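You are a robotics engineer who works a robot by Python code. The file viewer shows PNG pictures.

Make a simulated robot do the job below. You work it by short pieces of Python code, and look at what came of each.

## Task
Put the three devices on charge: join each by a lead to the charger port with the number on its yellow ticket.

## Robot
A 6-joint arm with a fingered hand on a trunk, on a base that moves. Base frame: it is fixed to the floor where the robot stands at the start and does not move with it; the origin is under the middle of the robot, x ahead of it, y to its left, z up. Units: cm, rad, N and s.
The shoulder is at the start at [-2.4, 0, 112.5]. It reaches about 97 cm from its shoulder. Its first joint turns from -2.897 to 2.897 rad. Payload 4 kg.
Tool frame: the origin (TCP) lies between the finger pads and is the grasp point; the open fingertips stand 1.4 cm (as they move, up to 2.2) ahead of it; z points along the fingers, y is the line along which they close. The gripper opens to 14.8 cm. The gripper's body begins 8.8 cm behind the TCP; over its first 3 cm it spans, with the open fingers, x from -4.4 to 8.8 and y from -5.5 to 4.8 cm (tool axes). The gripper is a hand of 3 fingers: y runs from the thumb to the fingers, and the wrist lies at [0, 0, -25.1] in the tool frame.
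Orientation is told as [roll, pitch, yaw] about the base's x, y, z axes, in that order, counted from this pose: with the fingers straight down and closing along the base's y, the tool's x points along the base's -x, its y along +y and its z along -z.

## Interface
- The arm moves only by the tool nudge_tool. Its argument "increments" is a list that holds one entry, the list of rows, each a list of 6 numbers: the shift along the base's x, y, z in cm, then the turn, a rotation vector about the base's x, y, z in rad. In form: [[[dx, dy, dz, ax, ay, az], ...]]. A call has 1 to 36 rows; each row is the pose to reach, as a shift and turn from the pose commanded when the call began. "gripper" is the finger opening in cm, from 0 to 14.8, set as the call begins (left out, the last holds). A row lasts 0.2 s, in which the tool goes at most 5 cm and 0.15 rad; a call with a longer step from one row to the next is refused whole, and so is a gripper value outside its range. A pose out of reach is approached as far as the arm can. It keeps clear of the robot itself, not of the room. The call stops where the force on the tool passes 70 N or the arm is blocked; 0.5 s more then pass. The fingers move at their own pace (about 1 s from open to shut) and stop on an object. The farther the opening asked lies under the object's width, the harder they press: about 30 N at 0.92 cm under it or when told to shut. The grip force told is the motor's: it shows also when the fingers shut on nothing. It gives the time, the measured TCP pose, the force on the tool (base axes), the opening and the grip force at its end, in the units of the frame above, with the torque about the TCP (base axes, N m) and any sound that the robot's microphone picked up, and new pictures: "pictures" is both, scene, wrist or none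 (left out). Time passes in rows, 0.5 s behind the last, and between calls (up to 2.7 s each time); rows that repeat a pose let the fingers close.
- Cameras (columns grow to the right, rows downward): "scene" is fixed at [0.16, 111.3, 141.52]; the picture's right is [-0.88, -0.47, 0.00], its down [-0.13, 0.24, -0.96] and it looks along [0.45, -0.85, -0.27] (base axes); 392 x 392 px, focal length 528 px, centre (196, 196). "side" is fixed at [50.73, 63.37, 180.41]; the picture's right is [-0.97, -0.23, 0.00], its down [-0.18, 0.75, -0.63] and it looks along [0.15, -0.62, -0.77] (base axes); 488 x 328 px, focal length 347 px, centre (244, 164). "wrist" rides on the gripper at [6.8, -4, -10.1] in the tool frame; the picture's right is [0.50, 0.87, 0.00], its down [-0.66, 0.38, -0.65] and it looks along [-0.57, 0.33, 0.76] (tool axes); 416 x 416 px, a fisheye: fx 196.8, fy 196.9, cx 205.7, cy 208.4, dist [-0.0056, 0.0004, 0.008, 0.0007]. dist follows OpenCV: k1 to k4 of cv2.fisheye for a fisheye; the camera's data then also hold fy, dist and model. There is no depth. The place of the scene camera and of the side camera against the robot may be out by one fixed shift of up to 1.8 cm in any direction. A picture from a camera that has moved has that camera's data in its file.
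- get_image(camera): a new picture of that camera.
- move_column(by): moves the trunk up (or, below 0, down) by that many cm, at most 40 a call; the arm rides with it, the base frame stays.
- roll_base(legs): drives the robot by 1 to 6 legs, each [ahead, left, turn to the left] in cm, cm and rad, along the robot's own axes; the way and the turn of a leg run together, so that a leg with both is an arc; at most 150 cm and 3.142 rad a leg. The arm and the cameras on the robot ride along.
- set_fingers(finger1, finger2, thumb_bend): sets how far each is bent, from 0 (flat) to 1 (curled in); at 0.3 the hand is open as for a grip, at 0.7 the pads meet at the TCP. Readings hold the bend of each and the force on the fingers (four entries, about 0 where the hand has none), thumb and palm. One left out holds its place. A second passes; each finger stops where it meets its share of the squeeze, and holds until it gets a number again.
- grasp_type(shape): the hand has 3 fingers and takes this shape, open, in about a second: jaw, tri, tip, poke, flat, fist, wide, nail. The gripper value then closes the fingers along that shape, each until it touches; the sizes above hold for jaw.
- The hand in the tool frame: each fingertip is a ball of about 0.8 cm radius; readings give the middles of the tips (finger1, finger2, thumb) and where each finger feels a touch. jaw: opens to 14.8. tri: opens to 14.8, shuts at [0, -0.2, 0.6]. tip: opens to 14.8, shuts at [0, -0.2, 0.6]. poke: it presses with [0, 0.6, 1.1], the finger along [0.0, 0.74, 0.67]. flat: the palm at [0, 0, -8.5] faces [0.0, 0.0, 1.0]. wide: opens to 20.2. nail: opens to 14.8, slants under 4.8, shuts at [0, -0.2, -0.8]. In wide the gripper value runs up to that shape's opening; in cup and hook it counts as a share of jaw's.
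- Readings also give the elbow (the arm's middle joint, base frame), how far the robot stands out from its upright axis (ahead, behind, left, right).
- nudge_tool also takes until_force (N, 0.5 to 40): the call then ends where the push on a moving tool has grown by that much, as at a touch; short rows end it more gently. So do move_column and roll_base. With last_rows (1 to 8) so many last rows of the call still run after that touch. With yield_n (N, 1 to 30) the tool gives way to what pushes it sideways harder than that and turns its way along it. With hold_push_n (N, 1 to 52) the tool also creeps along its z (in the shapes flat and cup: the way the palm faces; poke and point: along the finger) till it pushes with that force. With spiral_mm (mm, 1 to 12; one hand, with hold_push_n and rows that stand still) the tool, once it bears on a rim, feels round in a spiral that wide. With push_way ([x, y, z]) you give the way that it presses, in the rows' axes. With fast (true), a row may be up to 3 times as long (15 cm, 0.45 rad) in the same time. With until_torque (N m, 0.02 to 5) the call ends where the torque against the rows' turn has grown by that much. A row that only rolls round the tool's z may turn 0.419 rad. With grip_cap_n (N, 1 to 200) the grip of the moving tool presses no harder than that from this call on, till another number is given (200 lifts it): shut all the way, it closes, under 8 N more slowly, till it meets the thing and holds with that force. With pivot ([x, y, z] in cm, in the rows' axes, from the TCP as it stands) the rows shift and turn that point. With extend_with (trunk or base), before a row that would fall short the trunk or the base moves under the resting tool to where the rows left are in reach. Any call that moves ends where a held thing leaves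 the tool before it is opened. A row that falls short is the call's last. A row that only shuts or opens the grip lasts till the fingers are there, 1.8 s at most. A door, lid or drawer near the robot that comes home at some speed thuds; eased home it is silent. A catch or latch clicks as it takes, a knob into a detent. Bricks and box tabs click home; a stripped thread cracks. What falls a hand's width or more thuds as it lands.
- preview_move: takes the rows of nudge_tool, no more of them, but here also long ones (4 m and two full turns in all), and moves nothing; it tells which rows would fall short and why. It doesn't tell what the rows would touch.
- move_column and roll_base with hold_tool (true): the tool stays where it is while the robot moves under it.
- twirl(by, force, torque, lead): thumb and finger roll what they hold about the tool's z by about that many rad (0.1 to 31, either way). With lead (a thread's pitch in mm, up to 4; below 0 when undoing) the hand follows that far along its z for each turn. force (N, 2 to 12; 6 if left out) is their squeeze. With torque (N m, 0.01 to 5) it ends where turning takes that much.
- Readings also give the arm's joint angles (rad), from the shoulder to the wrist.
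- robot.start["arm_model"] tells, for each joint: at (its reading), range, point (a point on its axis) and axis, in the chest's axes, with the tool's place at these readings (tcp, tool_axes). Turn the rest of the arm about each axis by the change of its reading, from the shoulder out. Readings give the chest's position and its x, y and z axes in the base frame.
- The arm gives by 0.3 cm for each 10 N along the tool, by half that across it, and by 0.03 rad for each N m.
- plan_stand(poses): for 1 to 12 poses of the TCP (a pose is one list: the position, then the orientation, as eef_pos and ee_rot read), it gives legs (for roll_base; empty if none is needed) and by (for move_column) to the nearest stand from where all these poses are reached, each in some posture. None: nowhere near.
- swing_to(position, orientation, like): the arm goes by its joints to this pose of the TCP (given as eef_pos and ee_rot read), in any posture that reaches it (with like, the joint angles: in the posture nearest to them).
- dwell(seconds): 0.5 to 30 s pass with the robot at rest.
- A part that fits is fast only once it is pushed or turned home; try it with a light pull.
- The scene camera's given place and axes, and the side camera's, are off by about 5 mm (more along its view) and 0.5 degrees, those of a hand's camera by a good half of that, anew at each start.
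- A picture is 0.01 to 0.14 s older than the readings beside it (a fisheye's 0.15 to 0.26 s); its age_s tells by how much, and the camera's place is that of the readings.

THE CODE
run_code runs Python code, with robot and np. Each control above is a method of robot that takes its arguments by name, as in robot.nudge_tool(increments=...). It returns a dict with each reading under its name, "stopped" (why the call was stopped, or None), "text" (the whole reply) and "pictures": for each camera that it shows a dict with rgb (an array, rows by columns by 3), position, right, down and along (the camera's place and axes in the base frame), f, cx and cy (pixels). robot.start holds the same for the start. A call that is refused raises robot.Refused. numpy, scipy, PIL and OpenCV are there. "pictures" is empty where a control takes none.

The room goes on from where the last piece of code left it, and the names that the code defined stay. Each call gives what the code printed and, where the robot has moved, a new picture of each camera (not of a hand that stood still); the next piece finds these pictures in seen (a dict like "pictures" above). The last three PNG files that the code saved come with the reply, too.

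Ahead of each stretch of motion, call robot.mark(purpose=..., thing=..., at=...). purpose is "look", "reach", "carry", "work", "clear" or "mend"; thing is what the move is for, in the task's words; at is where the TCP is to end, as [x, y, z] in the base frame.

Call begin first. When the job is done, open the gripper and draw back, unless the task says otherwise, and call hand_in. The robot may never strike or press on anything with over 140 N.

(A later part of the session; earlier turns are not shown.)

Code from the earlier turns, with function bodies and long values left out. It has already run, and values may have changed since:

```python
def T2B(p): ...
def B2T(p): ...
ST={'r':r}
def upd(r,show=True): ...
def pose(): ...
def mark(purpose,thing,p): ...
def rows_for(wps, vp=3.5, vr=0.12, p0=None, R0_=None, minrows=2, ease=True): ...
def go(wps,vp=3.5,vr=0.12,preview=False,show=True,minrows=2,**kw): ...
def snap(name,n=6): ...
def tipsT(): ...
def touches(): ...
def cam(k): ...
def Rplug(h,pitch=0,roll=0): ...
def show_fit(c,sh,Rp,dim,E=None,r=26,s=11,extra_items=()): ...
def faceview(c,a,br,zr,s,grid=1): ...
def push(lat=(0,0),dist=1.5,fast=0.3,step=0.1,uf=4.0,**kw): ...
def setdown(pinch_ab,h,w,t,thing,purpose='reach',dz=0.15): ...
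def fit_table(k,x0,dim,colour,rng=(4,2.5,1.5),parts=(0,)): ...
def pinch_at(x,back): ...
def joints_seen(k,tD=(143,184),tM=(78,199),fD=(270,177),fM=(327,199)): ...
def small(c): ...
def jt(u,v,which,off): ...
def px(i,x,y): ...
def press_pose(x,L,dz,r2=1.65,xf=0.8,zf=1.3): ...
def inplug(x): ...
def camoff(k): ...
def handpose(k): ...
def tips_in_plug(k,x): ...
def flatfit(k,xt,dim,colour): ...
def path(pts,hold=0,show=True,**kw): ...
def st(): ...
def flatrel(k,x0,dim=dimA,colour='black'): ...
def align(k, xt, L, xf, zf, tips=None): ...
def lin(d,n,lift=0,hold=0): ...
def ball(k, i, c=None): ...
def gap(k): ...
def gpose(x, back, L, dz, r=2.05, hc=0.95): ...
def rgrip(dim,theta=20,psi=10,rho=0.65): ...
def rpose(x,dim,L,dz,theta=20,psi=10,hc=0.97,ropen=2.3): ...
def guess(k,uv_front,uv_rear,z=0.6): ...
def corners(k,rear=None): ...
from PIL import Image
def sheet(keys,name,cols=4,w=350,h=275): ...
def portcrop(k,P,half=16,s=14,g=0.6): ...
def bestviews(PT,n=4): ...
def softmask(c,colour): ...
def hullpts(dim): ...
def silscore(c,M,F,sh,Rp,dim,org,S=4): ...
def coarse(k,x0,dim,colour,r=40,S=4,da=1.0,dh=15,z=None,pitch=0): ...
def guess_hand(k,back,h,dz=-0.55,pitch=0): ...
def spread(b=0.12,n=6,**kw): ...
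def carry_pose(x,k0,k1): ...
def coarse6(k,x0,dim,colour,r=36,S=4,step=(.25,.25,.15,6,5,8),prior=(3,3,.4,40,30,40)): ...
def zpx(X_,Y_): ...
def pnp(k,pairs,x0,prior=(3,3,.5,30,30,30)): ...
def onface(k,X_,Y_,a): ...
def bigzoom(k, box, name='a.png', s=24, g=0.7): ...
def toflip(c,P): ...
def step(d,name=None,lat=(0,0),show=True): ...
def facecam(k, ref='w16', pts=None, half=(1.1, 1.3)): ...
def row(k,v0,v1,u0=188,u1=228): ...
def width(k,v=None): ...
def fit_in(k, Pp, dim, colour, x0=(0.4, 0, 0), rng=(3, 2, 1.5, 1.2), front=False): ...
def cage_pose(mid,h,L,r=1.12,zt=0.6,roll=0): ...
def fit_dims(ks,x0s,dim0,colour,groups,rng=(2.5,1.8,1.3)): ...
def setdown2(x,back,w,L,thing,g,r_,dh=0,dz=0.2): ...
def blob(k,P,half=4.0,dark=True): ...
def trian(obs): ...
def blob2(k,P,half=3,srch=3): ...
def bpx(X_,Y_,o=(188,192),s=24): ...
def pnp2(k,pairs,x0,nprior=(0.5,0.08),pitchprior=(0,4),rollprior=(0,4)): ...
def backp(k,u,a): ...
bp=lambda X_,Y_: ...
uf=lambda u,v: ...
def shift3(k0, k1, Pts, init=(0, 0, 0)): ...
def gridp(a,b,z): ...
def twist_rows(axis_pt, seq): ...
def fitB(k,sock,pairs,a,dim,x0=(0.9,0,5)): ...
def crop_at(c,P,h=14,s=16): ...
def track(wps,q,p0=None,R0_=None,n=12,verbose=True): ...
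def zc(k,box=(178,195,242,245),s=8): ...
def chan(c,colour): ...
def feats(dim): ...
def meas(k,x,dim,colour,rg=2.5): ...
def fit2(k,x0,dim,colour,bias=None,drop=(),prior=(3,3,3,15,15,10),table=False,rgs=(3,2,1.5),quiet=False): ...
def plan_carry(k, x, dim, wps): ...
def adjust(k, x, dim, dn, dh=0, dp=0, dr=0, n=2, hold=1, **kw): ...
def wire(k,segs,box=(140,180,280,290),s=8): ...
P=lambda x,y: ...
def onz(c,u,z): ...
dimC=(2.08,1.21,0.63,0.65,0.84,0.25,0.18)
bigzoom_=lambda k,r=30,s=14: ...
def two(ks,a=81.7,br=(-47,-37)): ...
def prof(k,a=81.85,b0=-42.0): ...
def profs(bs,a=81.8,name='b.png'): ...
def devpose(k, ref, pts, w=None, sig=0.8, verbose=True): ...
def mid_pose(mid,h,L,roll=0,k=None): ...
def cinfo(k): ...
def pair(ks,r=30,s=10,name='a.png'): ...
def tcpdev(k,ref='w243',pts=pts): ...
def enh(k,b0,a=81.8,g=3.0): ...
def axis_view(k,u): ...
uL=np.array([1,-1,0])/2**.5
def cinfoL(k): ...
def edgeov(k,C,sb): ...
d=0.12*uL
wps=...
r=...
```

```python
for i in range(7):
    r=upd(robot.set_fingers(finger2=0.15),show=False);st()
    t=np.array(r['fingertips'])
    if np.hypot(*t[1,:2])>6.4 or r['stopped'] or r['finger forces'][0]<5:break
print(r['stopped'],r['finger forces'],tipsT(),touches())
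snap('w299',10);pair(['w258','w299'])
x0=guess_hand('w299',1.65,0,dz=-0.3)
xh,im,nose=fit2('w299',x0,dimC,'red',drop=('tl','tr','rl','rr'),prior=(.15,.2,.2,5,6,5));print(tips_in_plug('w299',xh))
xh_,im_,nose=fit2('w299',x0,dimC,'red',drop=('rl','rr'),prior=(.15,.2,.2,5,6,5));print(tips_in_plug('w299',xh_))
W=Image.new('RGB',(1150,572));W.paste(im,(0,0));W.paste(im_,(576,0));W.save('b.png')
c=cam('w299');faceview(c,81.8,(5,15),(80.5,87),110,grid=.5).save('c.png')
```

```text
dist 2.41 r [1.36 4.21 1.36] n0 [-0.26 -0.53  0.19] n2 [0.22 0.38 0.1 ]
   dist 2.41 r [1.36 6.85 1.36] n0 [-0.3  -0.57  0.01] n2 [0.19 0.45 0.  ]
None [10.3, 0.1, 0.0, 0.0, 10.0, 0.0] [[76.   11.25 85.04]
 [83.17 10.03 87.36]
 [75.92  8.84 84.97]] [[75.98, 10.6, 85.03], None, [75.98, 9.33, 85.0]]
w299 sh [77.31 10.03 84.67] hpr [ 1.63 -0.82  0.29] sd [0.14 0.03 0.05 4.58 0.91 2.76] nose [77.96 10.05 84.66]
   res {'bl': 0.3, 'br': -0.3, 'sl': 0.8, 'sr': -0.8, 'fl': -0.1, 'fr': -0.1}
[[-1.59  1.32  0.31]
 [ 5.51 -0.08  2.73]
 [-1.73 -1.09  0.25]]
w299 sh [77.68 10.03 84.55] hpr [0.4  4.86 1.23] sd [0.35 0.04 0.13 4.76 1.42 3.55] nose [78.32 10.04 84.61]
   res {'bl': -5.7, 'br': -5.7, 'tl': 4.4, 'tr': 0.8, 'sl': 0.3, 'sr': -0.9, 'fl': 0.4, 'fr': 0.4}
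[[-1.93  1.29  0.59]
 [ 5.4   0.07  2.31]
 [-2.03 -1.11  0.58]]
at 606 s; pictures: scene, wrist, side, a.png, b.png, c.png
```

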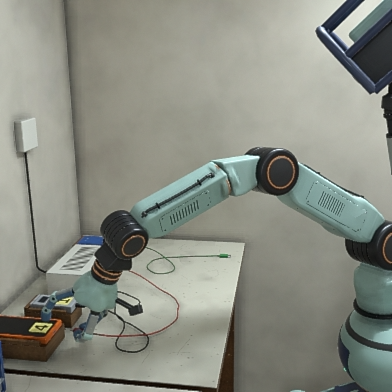

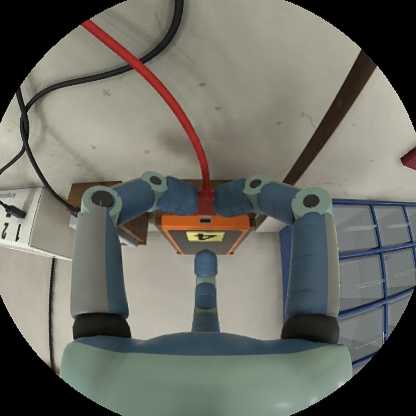

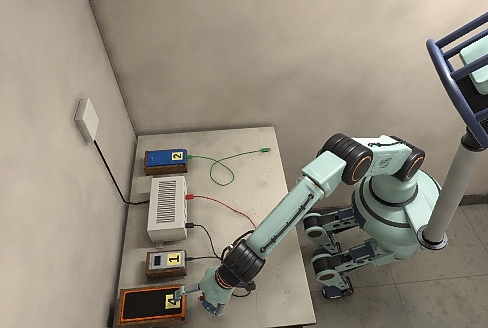

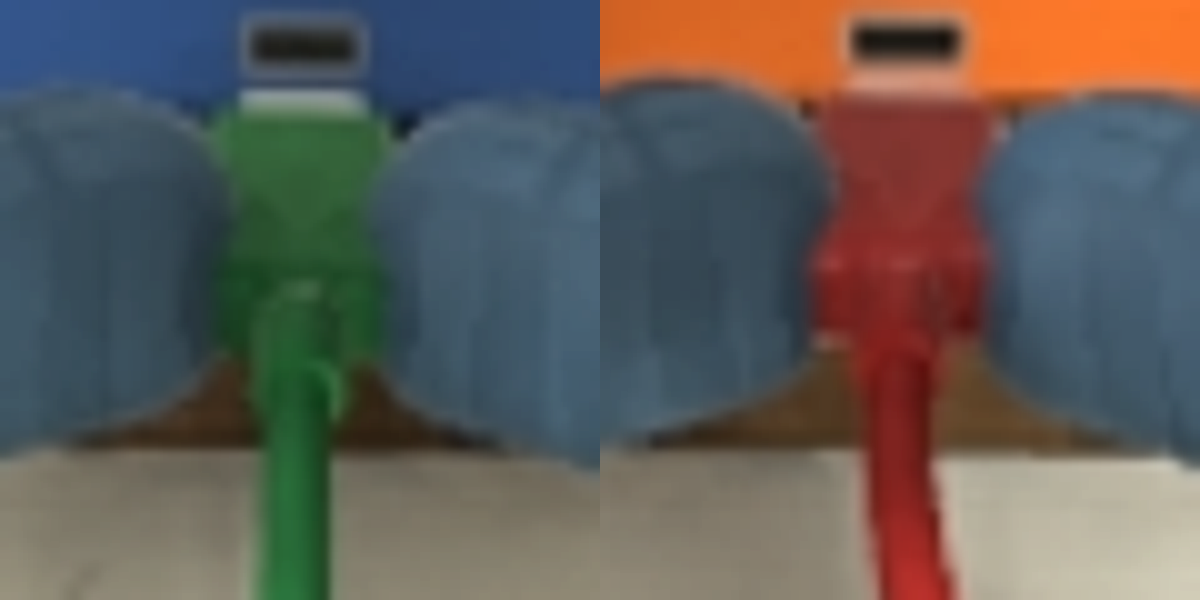

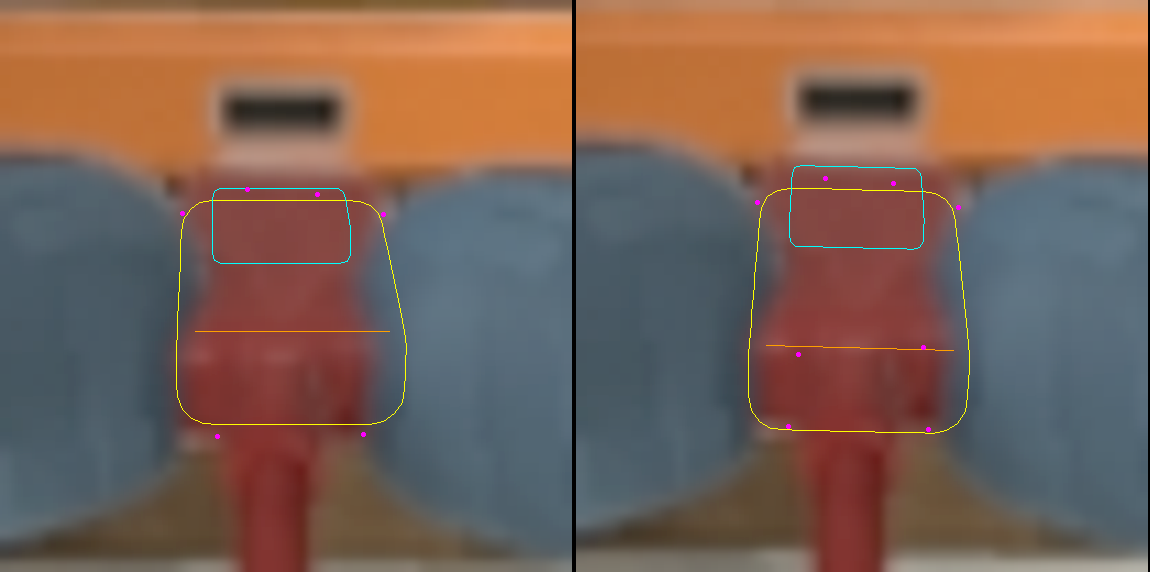

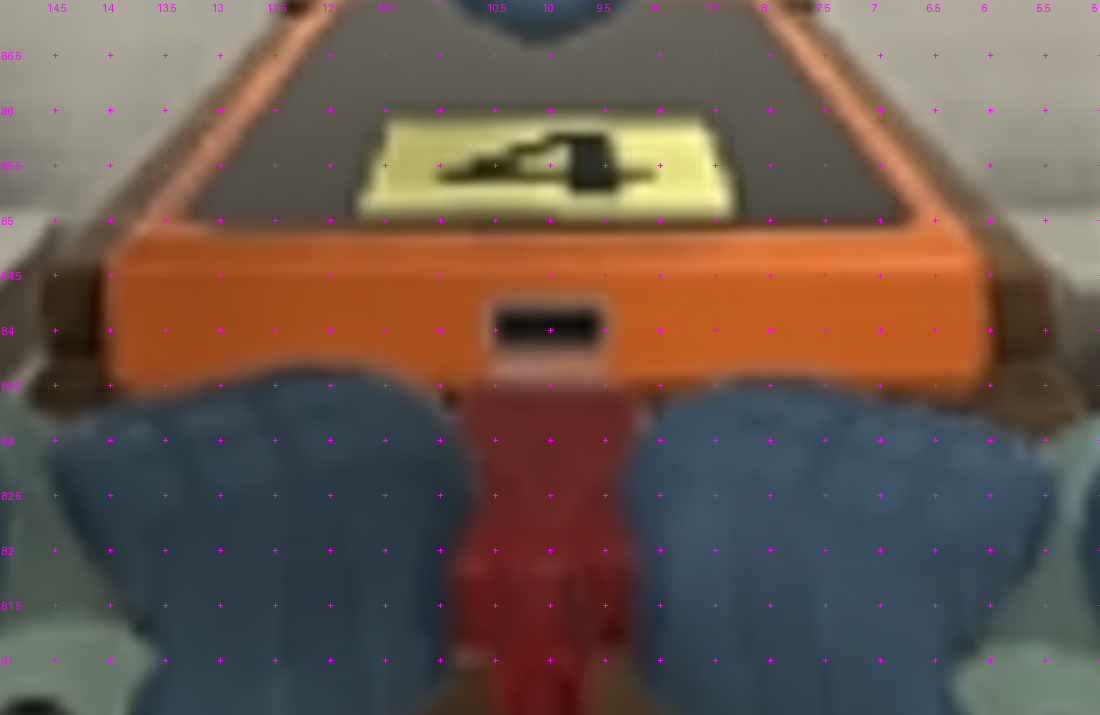

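```python
xg258=np.array([77.25,-41.99,84.87,0,4.5,0.5])
xr_=carry_pose(xg258,'w258','w299');xr_[0]+=0.12;xr_[2]+=0.06;print(xr_,tips_in_plug('w299',xr_))
show_fit(cam('w299'),T2B(xr_[:3]),Rplug(*xr_[3:6]),dimC).save('a.png')
wps,p0,R0h=plan_carry('w299',xr_,dimC,[((81.05,10.02,84.05),0,0,0)])
rows=rows_for(wps,1.0,0.04,p0=p0,R0_=R0h);print(len(rows))
mark('work','red lead: small plug into device 4',wps[-1][0]+T2B([1.4,0,0]))
r=upd(robot.nudge_tool(increments=[rows]));print(tipsT(),touches());st()
snap('w300',12);c=cam('w300');cp=B2T(c['position']);print(cp,(cp[2]-84.2)/(81.7-cp[0]))
xr2=carry_pose(xr_,'w299','w300');print(xr2)
faceview(c,81.75,(7.5,12.5),(81.5,85.5),200,grid=.5).save('b.png');profs({'w300':10.0},a=81.75,name='c.png')
```

```text
[77.5  10.07 84.76  0.22  4.46  0.41] [[-1.78  1.24  0.37]
 [ 5.54  0.01  2.13]
 [-1.87 -1.17  0.32]]
5
t 607.0 stop None TCP_T [79.73  9.98 83.74] rot [0.198, -0.347, -0.225] F_T [-0.15  0.79 -0.8 ] tq [-0.05, 0.0, 0.03]
   bend [0.73, 0.37, 0.61] ff [11.3, 0.0, 0.1, 0.1, 10.9, 0.0] tips [[1.12, 0.77, -0.94], [-6.08, 3.49, 0.32], [-0.01, -1.17, -0.88]] gf 10.9 q [-0.579, 0.841, 0.0, 0.768, -0.384, 1.035, -0.36]
    {'touch': [[0.84, 0.36, -0.89], None, [0.2, -0.81, -0.89]], "joints allow a turn about the tool's z of": [3.316, -2.618]}
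[[78.83 11.22 84.37]
 [86.32  9.98 86.16]
 [78.86  8.97 84.34]] [[78.89, 10.72, 84.34], None, [78.86, 9.39, 84.34]]
   dist 2.25 r [1.36 7.01 1.17] n0 [-0.28 -0.41  0.05] n2 [ 0.21  0.36 -0.01]
[68.39 10.07 89.7 ] 0.41361703905680525
[80.52 10.08 84.03  0.33  0.14  0.16]
at 607 s; pictures: scene, wrist, side, a.png, b.png, c.png
```

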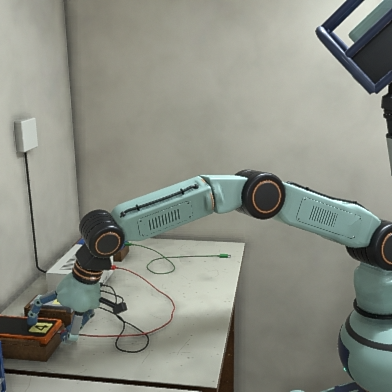

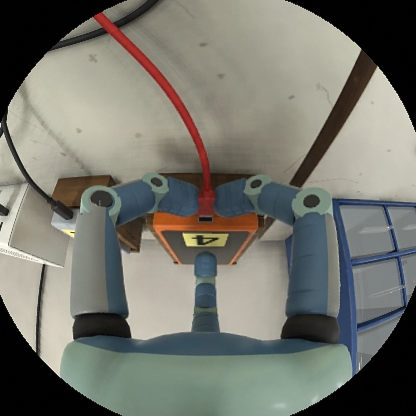

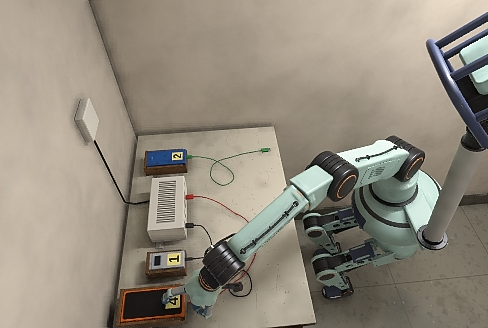

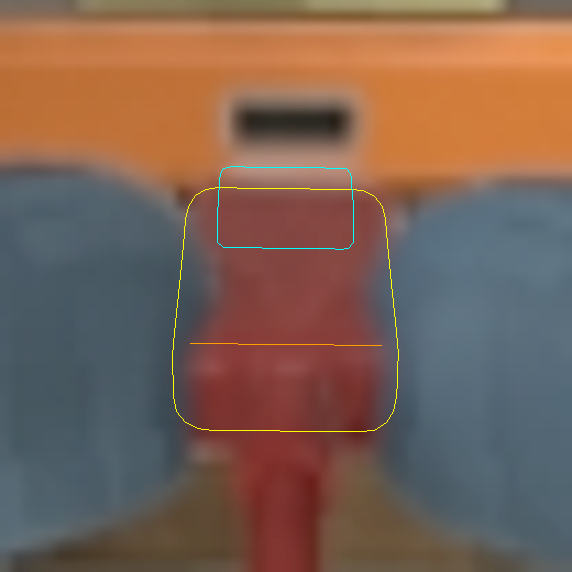

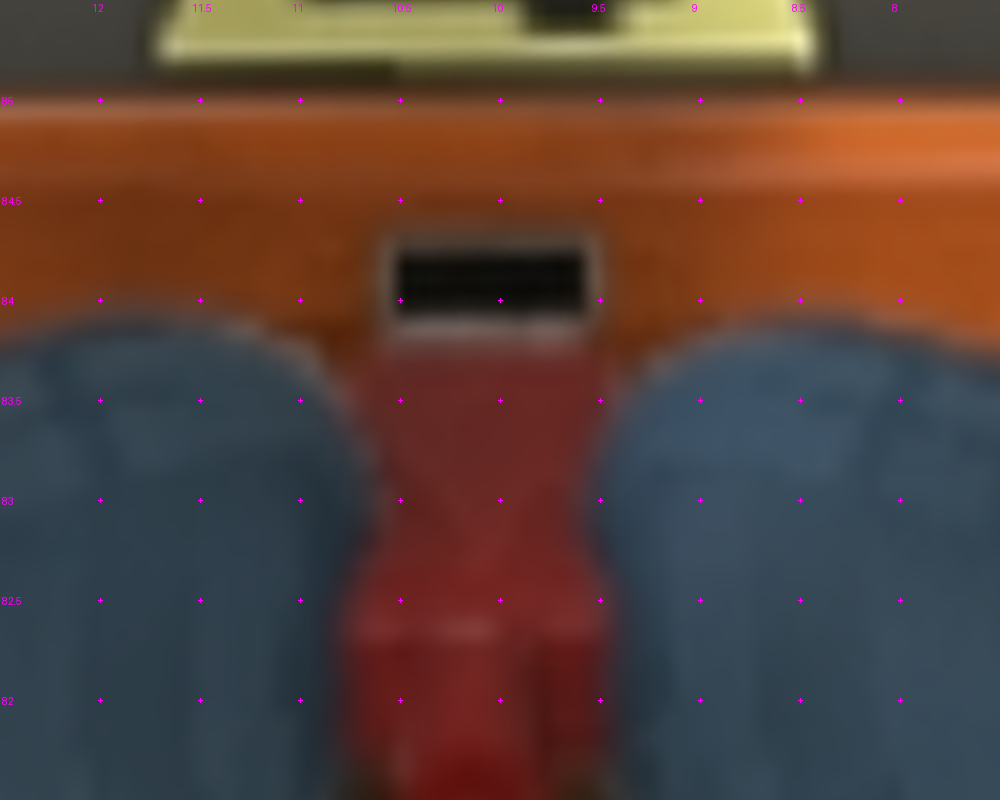

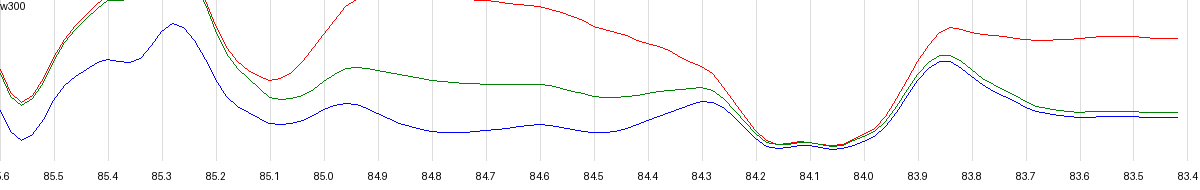

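```python
r=step(0.45,lat=(-0.05,0.0));snap('w301',14);c=cam('w301')
faceview(c,81.75,(7.5,12.5),(81.5,85.5),200,grid=.5).save('b.png');profs({'w300':10.05,'w301':10.05},a=81.75,name='c.png')
AA,BB=np.meshgrid(np.arange(82.3,93,0.25),np.arange(5.3,14.7,0.1));pts4=np.stack([AA.ravel(),BB.ravel(),np.full(AA.size,84.92)],1)
pts4=pts4[((pts4[:,0]>83.5)|(np.abs(pts4[:,1]-10)<3.2))&~((pts4[:,0]>86.3)&(np.abs(pts4[:,1]-10)<1.8))]
print(B2T(handpose('w300')[0]));tcpdev('w301','w300',pts4)
```

```text
t 607.7 None TCP [80.11  9.94 83.82] F [ 0.09 -0.03 -0.2 ] mean [ 0.09 -0.03 -0.2 ] ff [11.2, 0.0, 0.1, 0.1, 10.9, 0.0] [1.12, 0.77, -0.94] [-0.01, -1.17, -0.88] []
[79.63 10.07 83.77]
w301 [-0.08 -0.06 -0.03] [-0.16  0.15 -0.  ] tcp vs device [80.01 10.03 83.7 ] told [80.12 10.1  83.76] 0.17
at 608 s; pictures: scene, wrist, side, b.png, c.png
```

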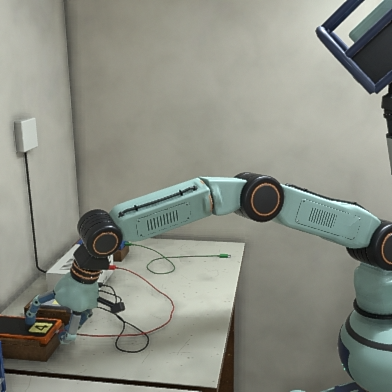

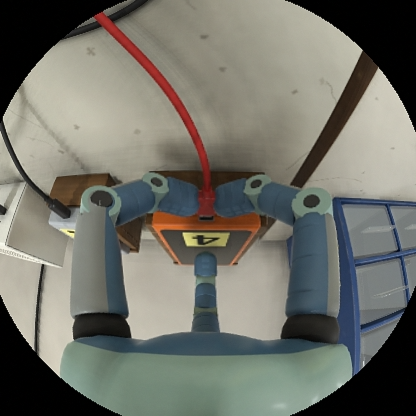

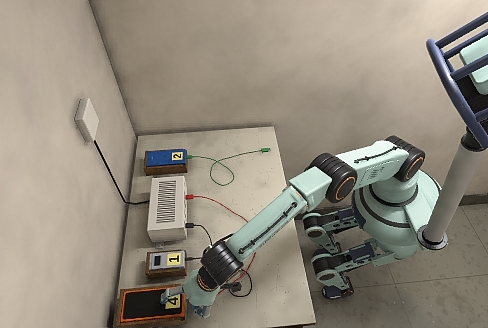

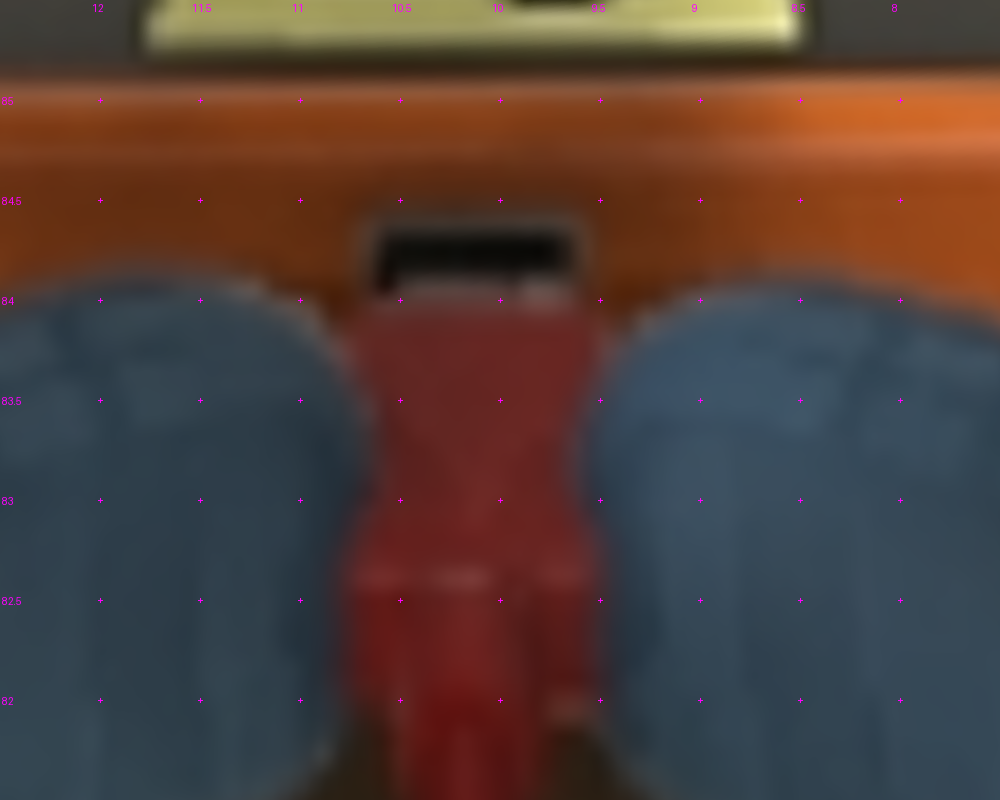

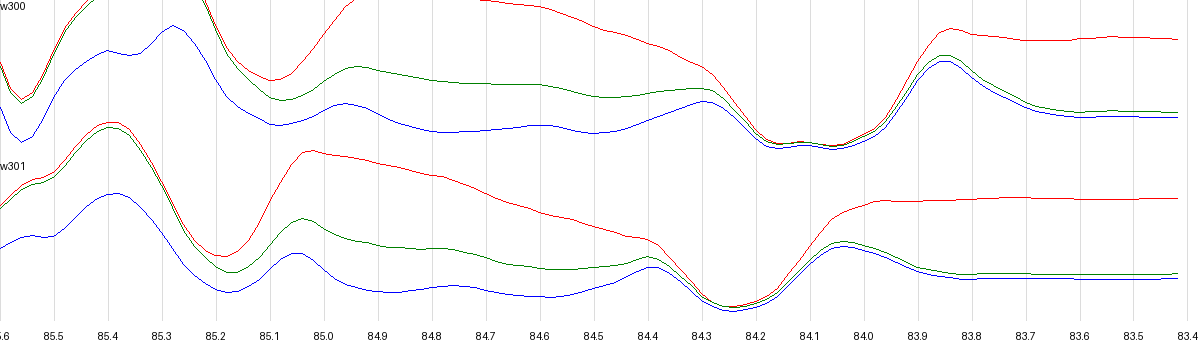

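```python
r=push(lat=(0.02,0.05),dist=1.5,fast=0.2,step=0.1,uf=4.0);st()
snap('w302',20);c=cam('w302')
tcpdev('w302','w300',pts4);profs({'w301':10.1,'w302':10.1},a=81.75,name='c.png');pair(['w301','w302'])
W=Image.new('RGB',(1080,360))
for i,(k,b0) in enumerate({'w301':10.1,'w302':10.1}.items()):W.paste(enh(k,b0,81.75,2.2),(540*(i%2),360*(i//2)))
W.save('b.png')
```

```text
t 609.8 stop stopped in row 8: the force on the tool changed by as much as was asked; the commanded pose now lies on the row's line, as far along as the tool got TCP_T [80.69  9.98 83.81] rot [0.2, -0.347, -0.227] F_T [-0.69  0.45 -0.4 ] tq [-0.01, -0.01, 0.03]
   bend [0.73, 0.37, 0.6] ff [10.5, 0.0, 0.1, 0.0, 10.8, 0.1] tips [[1.12, 0.77, -0.94], [-6.08, 3.49, 0.32], [-0.02, -1.43, -0.98]] gf 10.8 q [-0.572, 0.885, 0.0, 0.675, -0.37, 1.077, -0.387]
    {'touch': [[0.77, 0.18, -0.78], None, [0.24, -0.97, -0.76]], "joints allow a turn about the tool's z of": [3.316, -2.618], 'stopped in row 8': "the force on the tool changed by as much as was asked; the commanded pose now lies on the row's line, as far along as the tool got"}
[[79.79 11.22 84.44]
 [87.27  9.97 86.23]
 [79.66  8.74 84.45]] [[79.85, 10.53, 84.3], None, [79.75, 9.27, 84.25]]
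   dist 2.48 r [1.36 7.01 1.43] n0 [-0.35 -0.59  0.16] n2 [0.26 0.46 0.22]
w302 [-0.02  0.01 -0.03] [-0.17  0.16  0.06] tcp vs device [80.62 10.05 83.77] told [80.66 10.05 83.83] 0.22
at 610 s; pictures: scene, wrist, side, c.png, a.png, b.png
```

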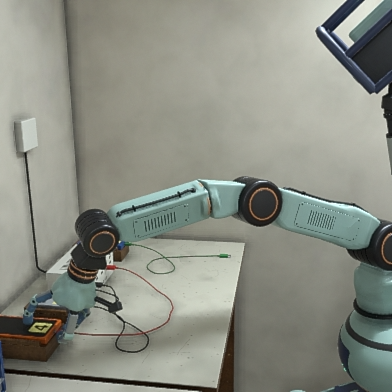

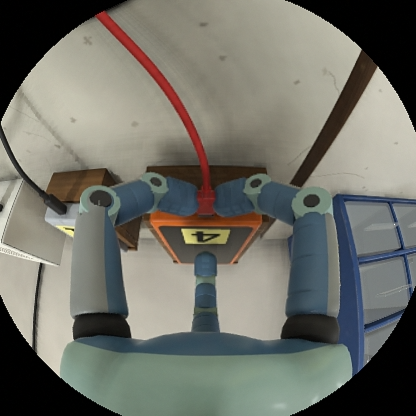

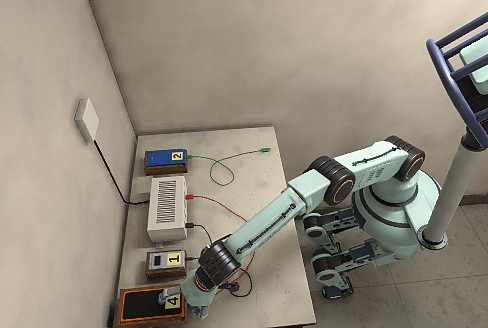

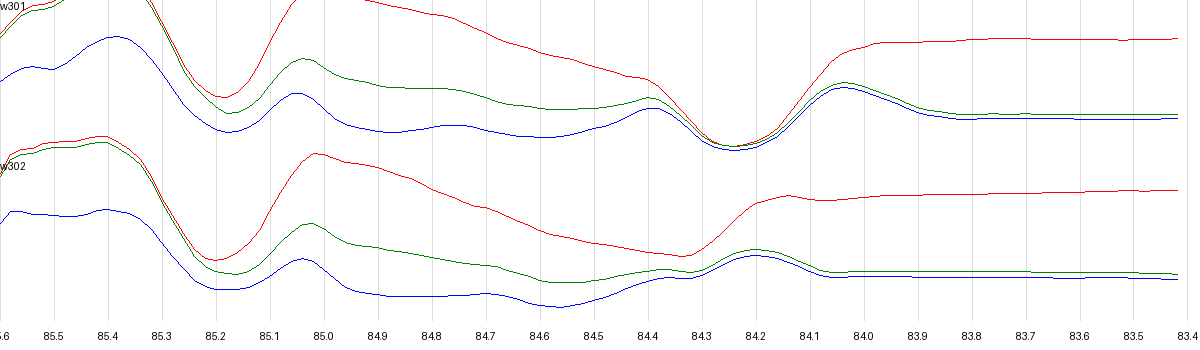

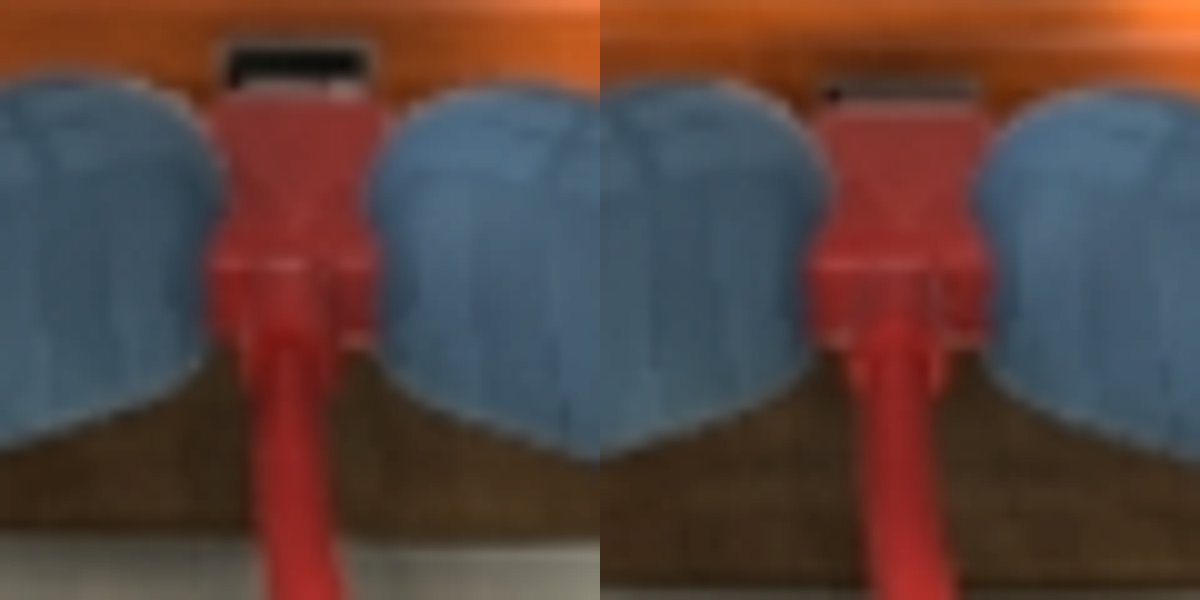

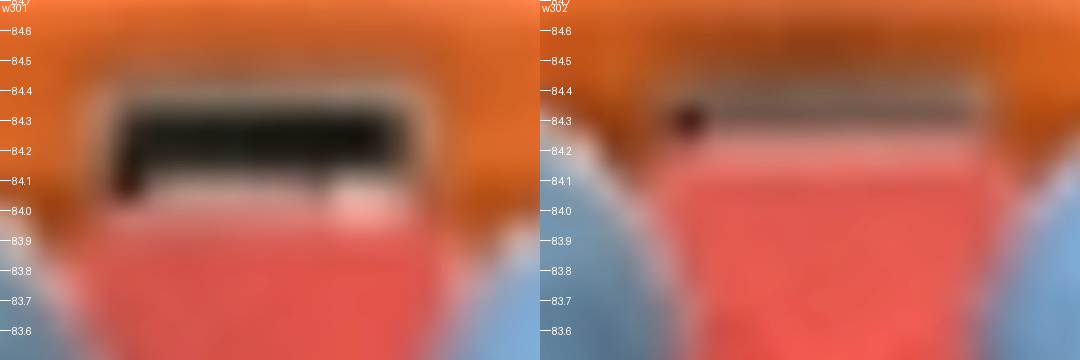

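```python
r=path([[0.0,0.04,-0.04],[0.02,0.08,-0.08],[0.08,0.08,-0.08]],hold=1);st()
snap('w303',20);c=cam('w303')
tcpdev('w303','w300',pts4);profs({'w302':10.1,'w303':10.1},a=81.75,name='c.png');pair(['w302','w303'])
W=Image.new('RGB',(1080,360))
for i,(k,b0) in enumerate({'w302':10.1,'w303':10.1}.items()):W.paste(enh(k,b0,81.75,2.2),(540*(i%2),360*(i//2)))
W.save('b.png')
```

```text
t 610.8 stop None TCP_T [80.86 10.15 83.85] rot [0.2, -0.347, -0.227] F_T [-4.25 -1.6  -0.6 ] tq [0.0, -0.01, -0.03]
   bend [0.73, 0.37, 0.6] ff [9.7, 0.0, 0.0, 0.1, 11.3, 0.0] tips [[1.12, 0.77, -0.94], [-6.08, 3.49, 0.32], [-0.02, -1.43, -0.98]] gf 11.0 q [-0.572, 0.89, 0.0, 0.663, -0.37, 1.082, -0.389]
    {'touch': [[0.82, 0.21, -0.85], None, [0.21, -0.89, -0.87]], "joints allow a turn about the tool's z of": [3.316, -2.618]}
   dist 2.48 r [1.36 7.01 1.43] n0 [-0.3  -0.56  0.09] n2 [0.23 0.54 0.11]
w303 [-0.03  0.09 -0.07] [-0.26  0.03  0.12] tcp vs device [80.63 10.14 83.72] told [80.67 10.05 83.81] 0.2
at 611 s; pictures: scene, wrist, side, c.png, a.png, b.png
```

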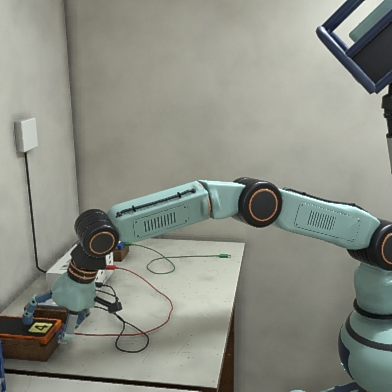

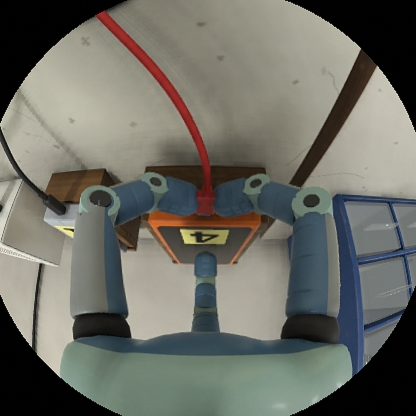

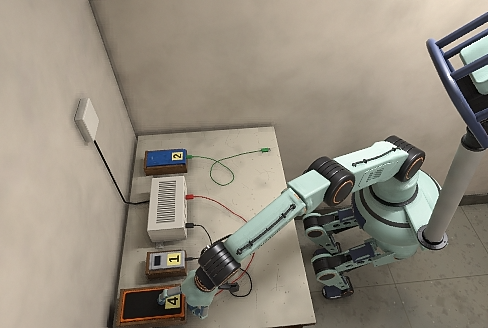

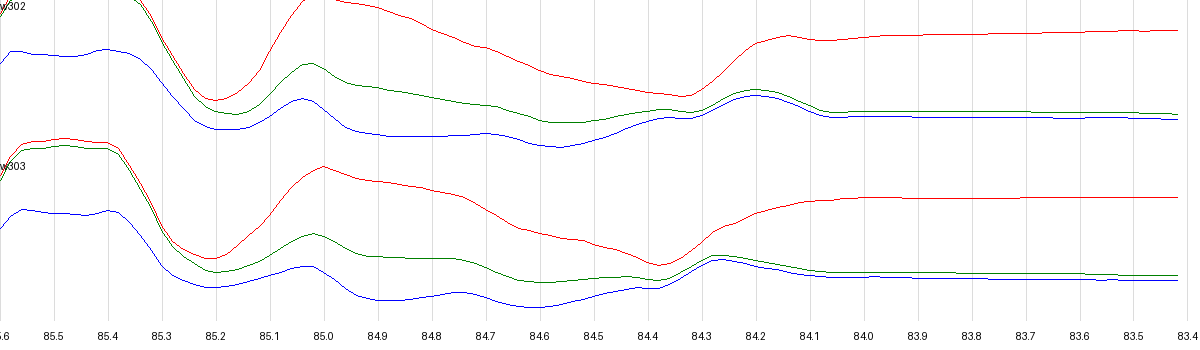

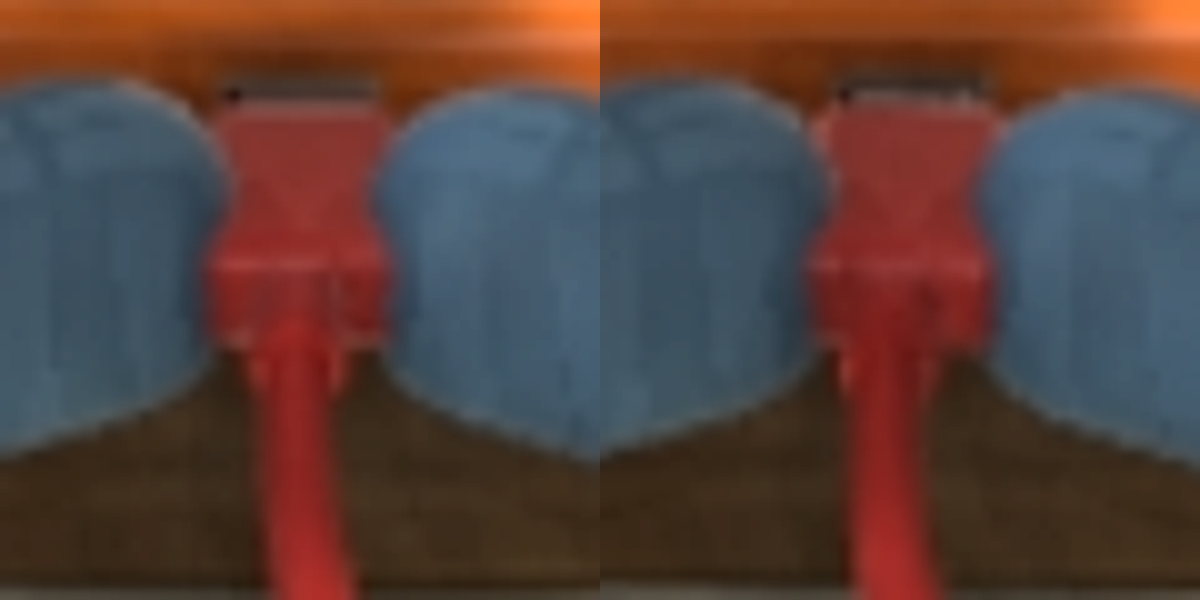

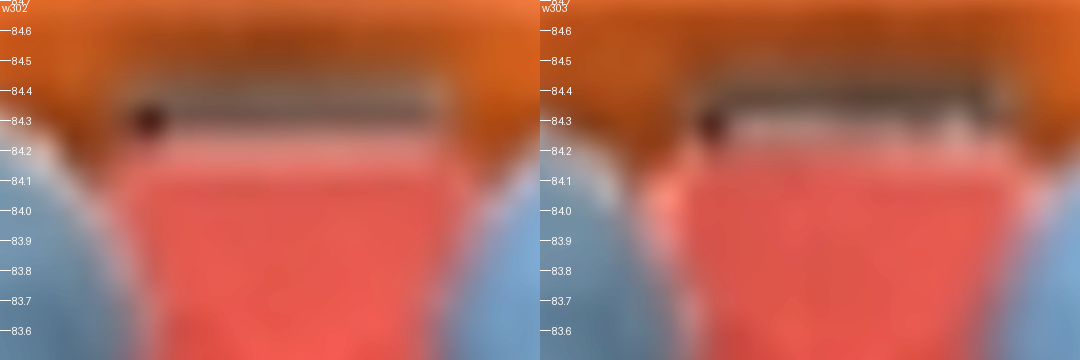

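```python
r=step(0.3,lat=(-0.03,0.04));st()
snap('w304',20);c=cam('w304')
tcpdev('w304','w300',pts4);profs({'w303':10.1,'w304':10.1},a=81.75,name='c.png');pair(['w303','w304'])
W=Image.new('RGB',(1080,360))
for i,(k,b0) in enumerate({'w303':10.1,'w304':10.1}.items()):W.paste(enh(k,b0,81.75,2.2),(540*(i%2),360*(i//2)))
W.save('b.png')
```

```text
t 611.4 None TCP [80.85 10.02 83.9 ] F [-7.95 -1.27 -0.9 ] mean [-7.95 -1.27 -0.9 ] ff [10.2, 0.0, 0.0, 0.1, 12.0, 0.0] [1.06, 0.59, -0.94] [-0.02, -1.43, -0.98] []
   dist 2.29 r [1.21 7.01 1.43] n0 [-0.18 -0.53  0.21] n2 [0.19 0.53 0.27]
w304 [ 0.12  0.1  -0.01] [-0.29  0.07  0.11] tcp vs device [80.81 10.17 83.79] told [80.71 10.08 83.83] 0.23
at 611 s; pictures: scene, wrist, side, c.png, a.png, b.png
```

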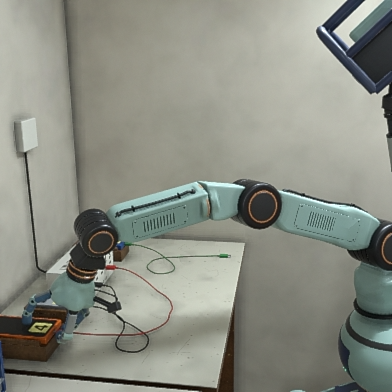

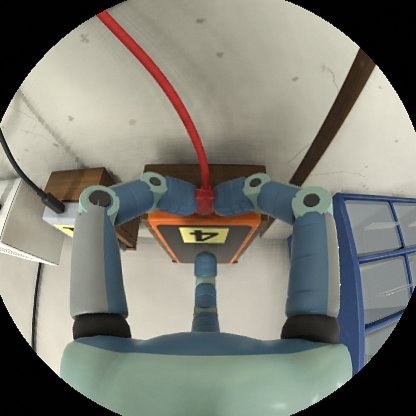

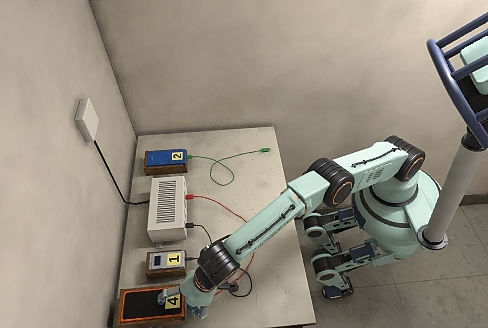

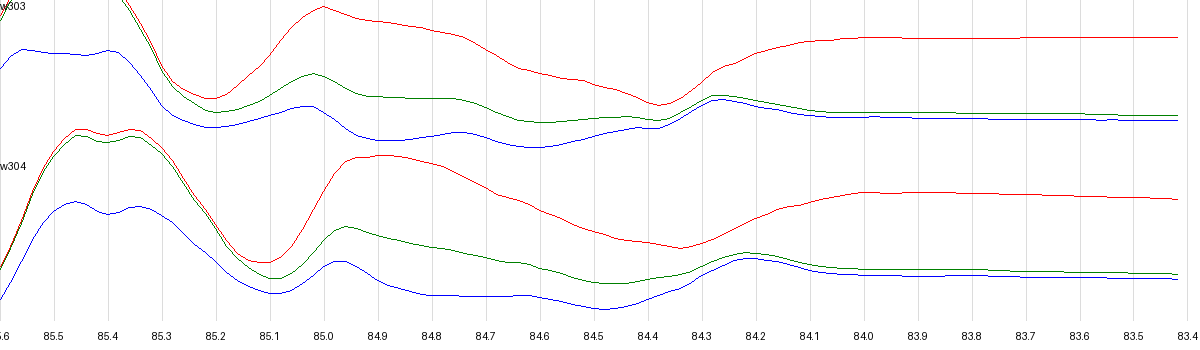

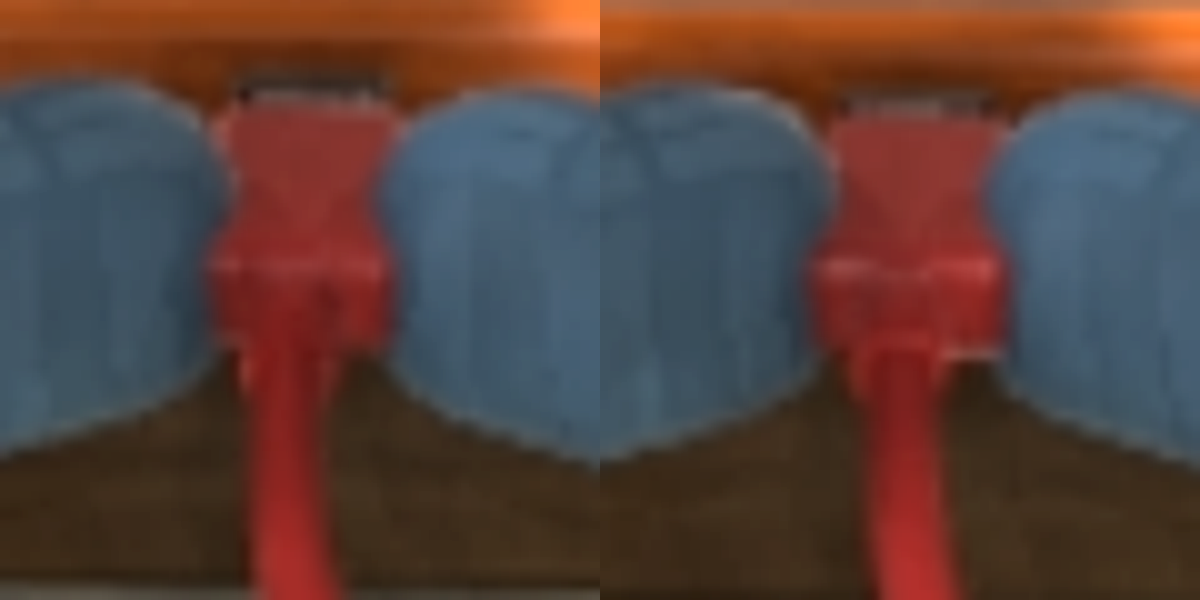

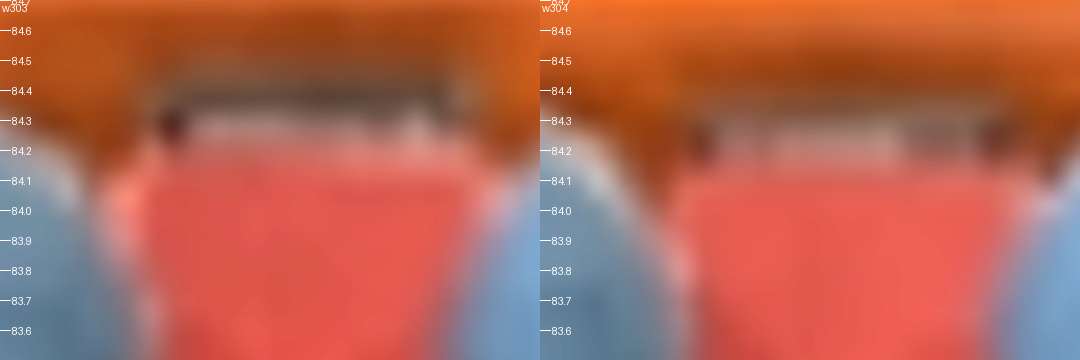

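```python
r=path([[-0.25,0,0],[-0.42,-0.02,-0.02],[-0.45,-0.03,-0.08],[-0.42,-0.03,-0.14]],hold=1);st()
snap('w305',20);c=cam('w305')
tcpdev('w305','w300',pts4);profs({'w304':10.1,'w305':10.1},a=81.75,name='c.png');pair(['w304','w305'])
W=Image.new('RGB',(1080,360))
for i,(k,b0) in enumerate({'w304':10.1,'w305':10.1}.items()):W.paste(enh(k,b0,81.75,2.2),(540*(i%2),360*(i//2)))
W.save('b.png')
```

```text
t 612.5 stop None TCP_T [80.72 10.02 83.63] rot [0.2, -0.347, -0.227] F_T [-0.01 -0.95 -0.2 ] tq [0.01, 0.03, -0.01]
   bend [0.73, 0.37, 0.6] ff [9.7, 0.2, 0.1, 0.0, 10.2, 0.0] tips [[1.07, 0.69, -0.87], [-6.08, 3.49, 0.32], [-0.04, -1.42, -0.82]] gf 9.4 q [-0.572, 0.887, 0.0, 0.675, -0.372, 1.073, -0.386]
    {'touch': [[0.79, 0.23, -0.85], None, [0.24, -0.87, -0.86]], "joints allow a turn about the tool's z of": [3.316, -2.618]}
   dist 2.38 r [1.27 7.01 1.42] n0 [-0.28 -0.46  0.02] n2 [ 0.28  0.55 -0.04]
w305 [-0.02  0.14 -0.13] [-0.29 -0.05  0.1 ] tcp vs device [80.61 10.13 83.61] told [80.63 10.   83.75] 0.18
at 613 s; pictures: scene, wrist, side, c.png, a.png, b.png
```

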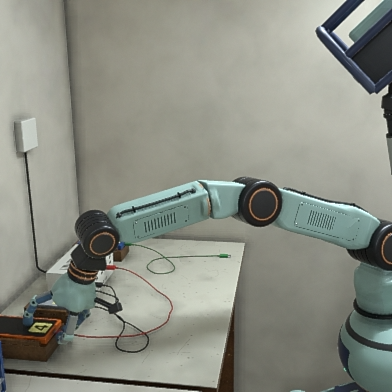

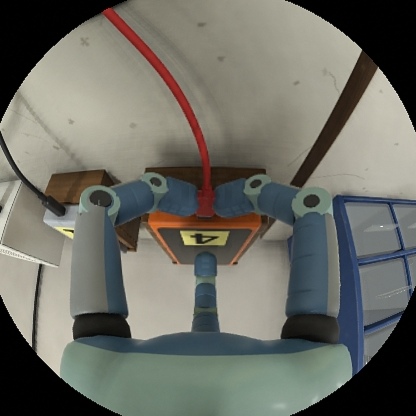

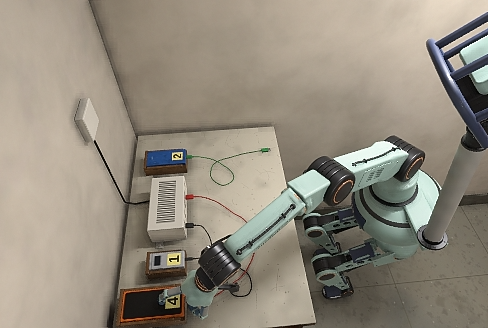

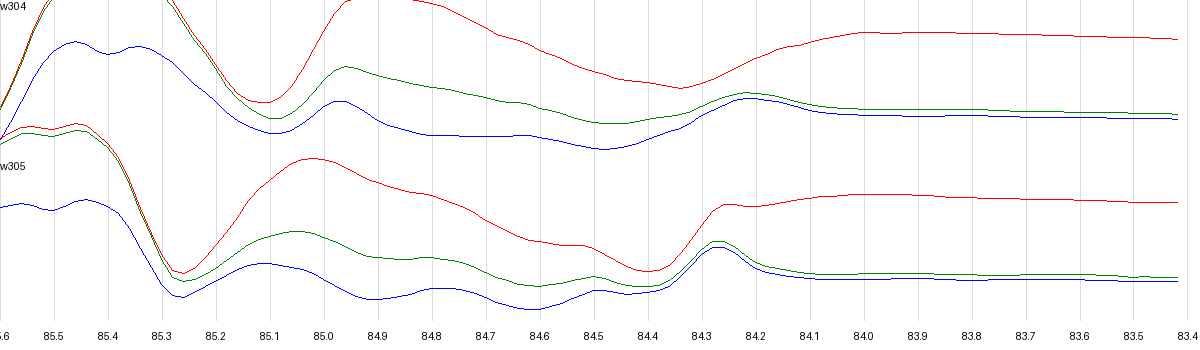

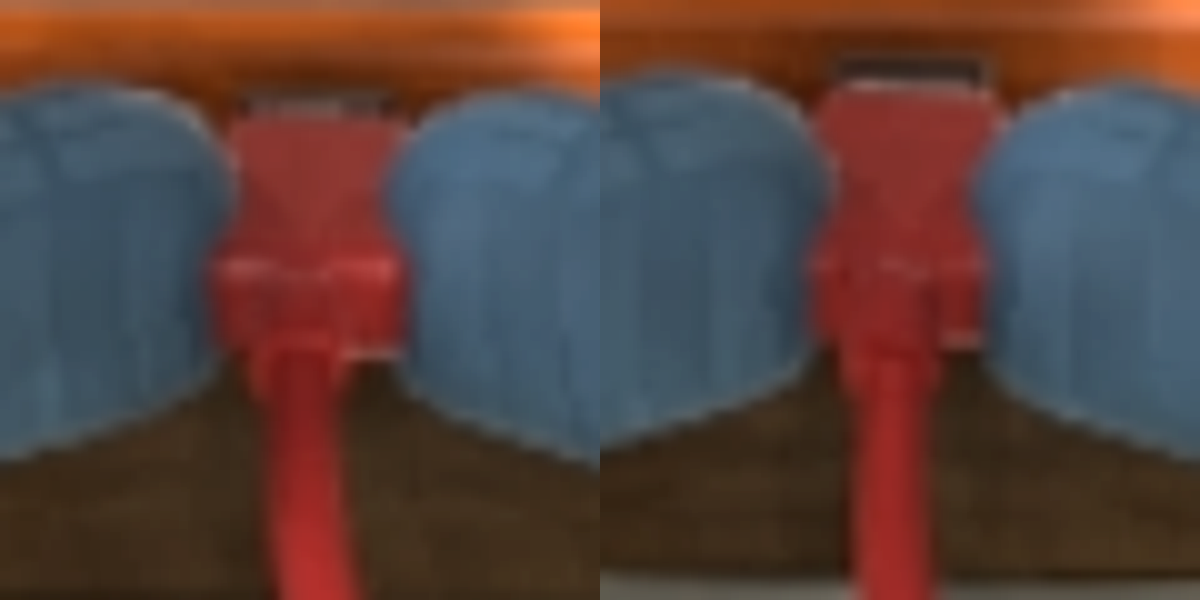

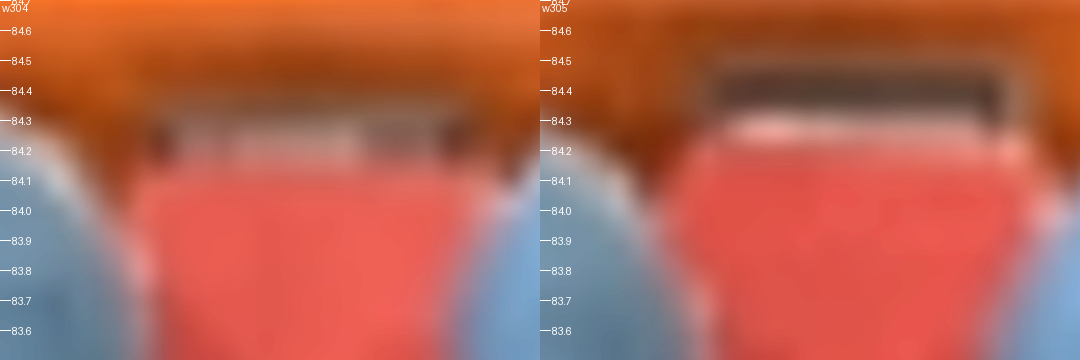

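```python
r=path([[0.2,0,0],[0.4,-0.01,0.02],[0.55,-0.02,0.08],[0.68,-0.02,0.13]],hold=1);st();print([l for l in r['text'].split('\n') if 'hear' in l])
snap('w306',20);c=cam('w306')
tcpdev('w306','w300',pts4);profs({'w305':10.1,'w306':10.1},a=81.75,name='c.png');pair(['w305','w306'])
W=Image.new('RGB',(1080,360))
for i,(k,b0) in enumerate({'w305':10.1,'w306':10.1}.items()):W.paste(enh(k,b0,81.75,2.2),(540*(i%2),360*(i//2)))
W.save('b.png')
```

```text
t 613.6 stop None TCP_T [81.02 10.08 83.88] rot [0.198, -0.346, -0.227] F_T [-8.29 -0.73  1.1 ] tq [0.03, -0.05, 0.0]
   bend [0.73, 0.37, 0.6] ff [10.5, 0.0, 0.1, 0.0, 11.6, 0.0] tips [[1.24, 0.54, -0.99], [-6.08, 3.49, 0.32], [-0.03, -1.35, -0.91]] gf 11.7 q [-0.567, 0.915, 0.0, 0.614, -0.361, 1.105, -0.403]
    {'touch': [[0.86, 0.13, -0.91], None, [0.25, -1.01, -0.91]], "joints allow a turn about the tool's z of": [3.316, -2.618]}
   dist 2.28 r [1.35 7.01 1.35] n0 [-0.38 -0.41  0.08] n2 [0.28 0.34 0.  ]
[]
w306 [-0.11  0.06 -0.15] [-0.17  0.1   0.01] tcp vs device [80.94 10.1  83.68] told [81.06 10.06 83.86] 0.25
at 614 s; pictures: scene, wrist, side, c.png, a.png, b.png
```

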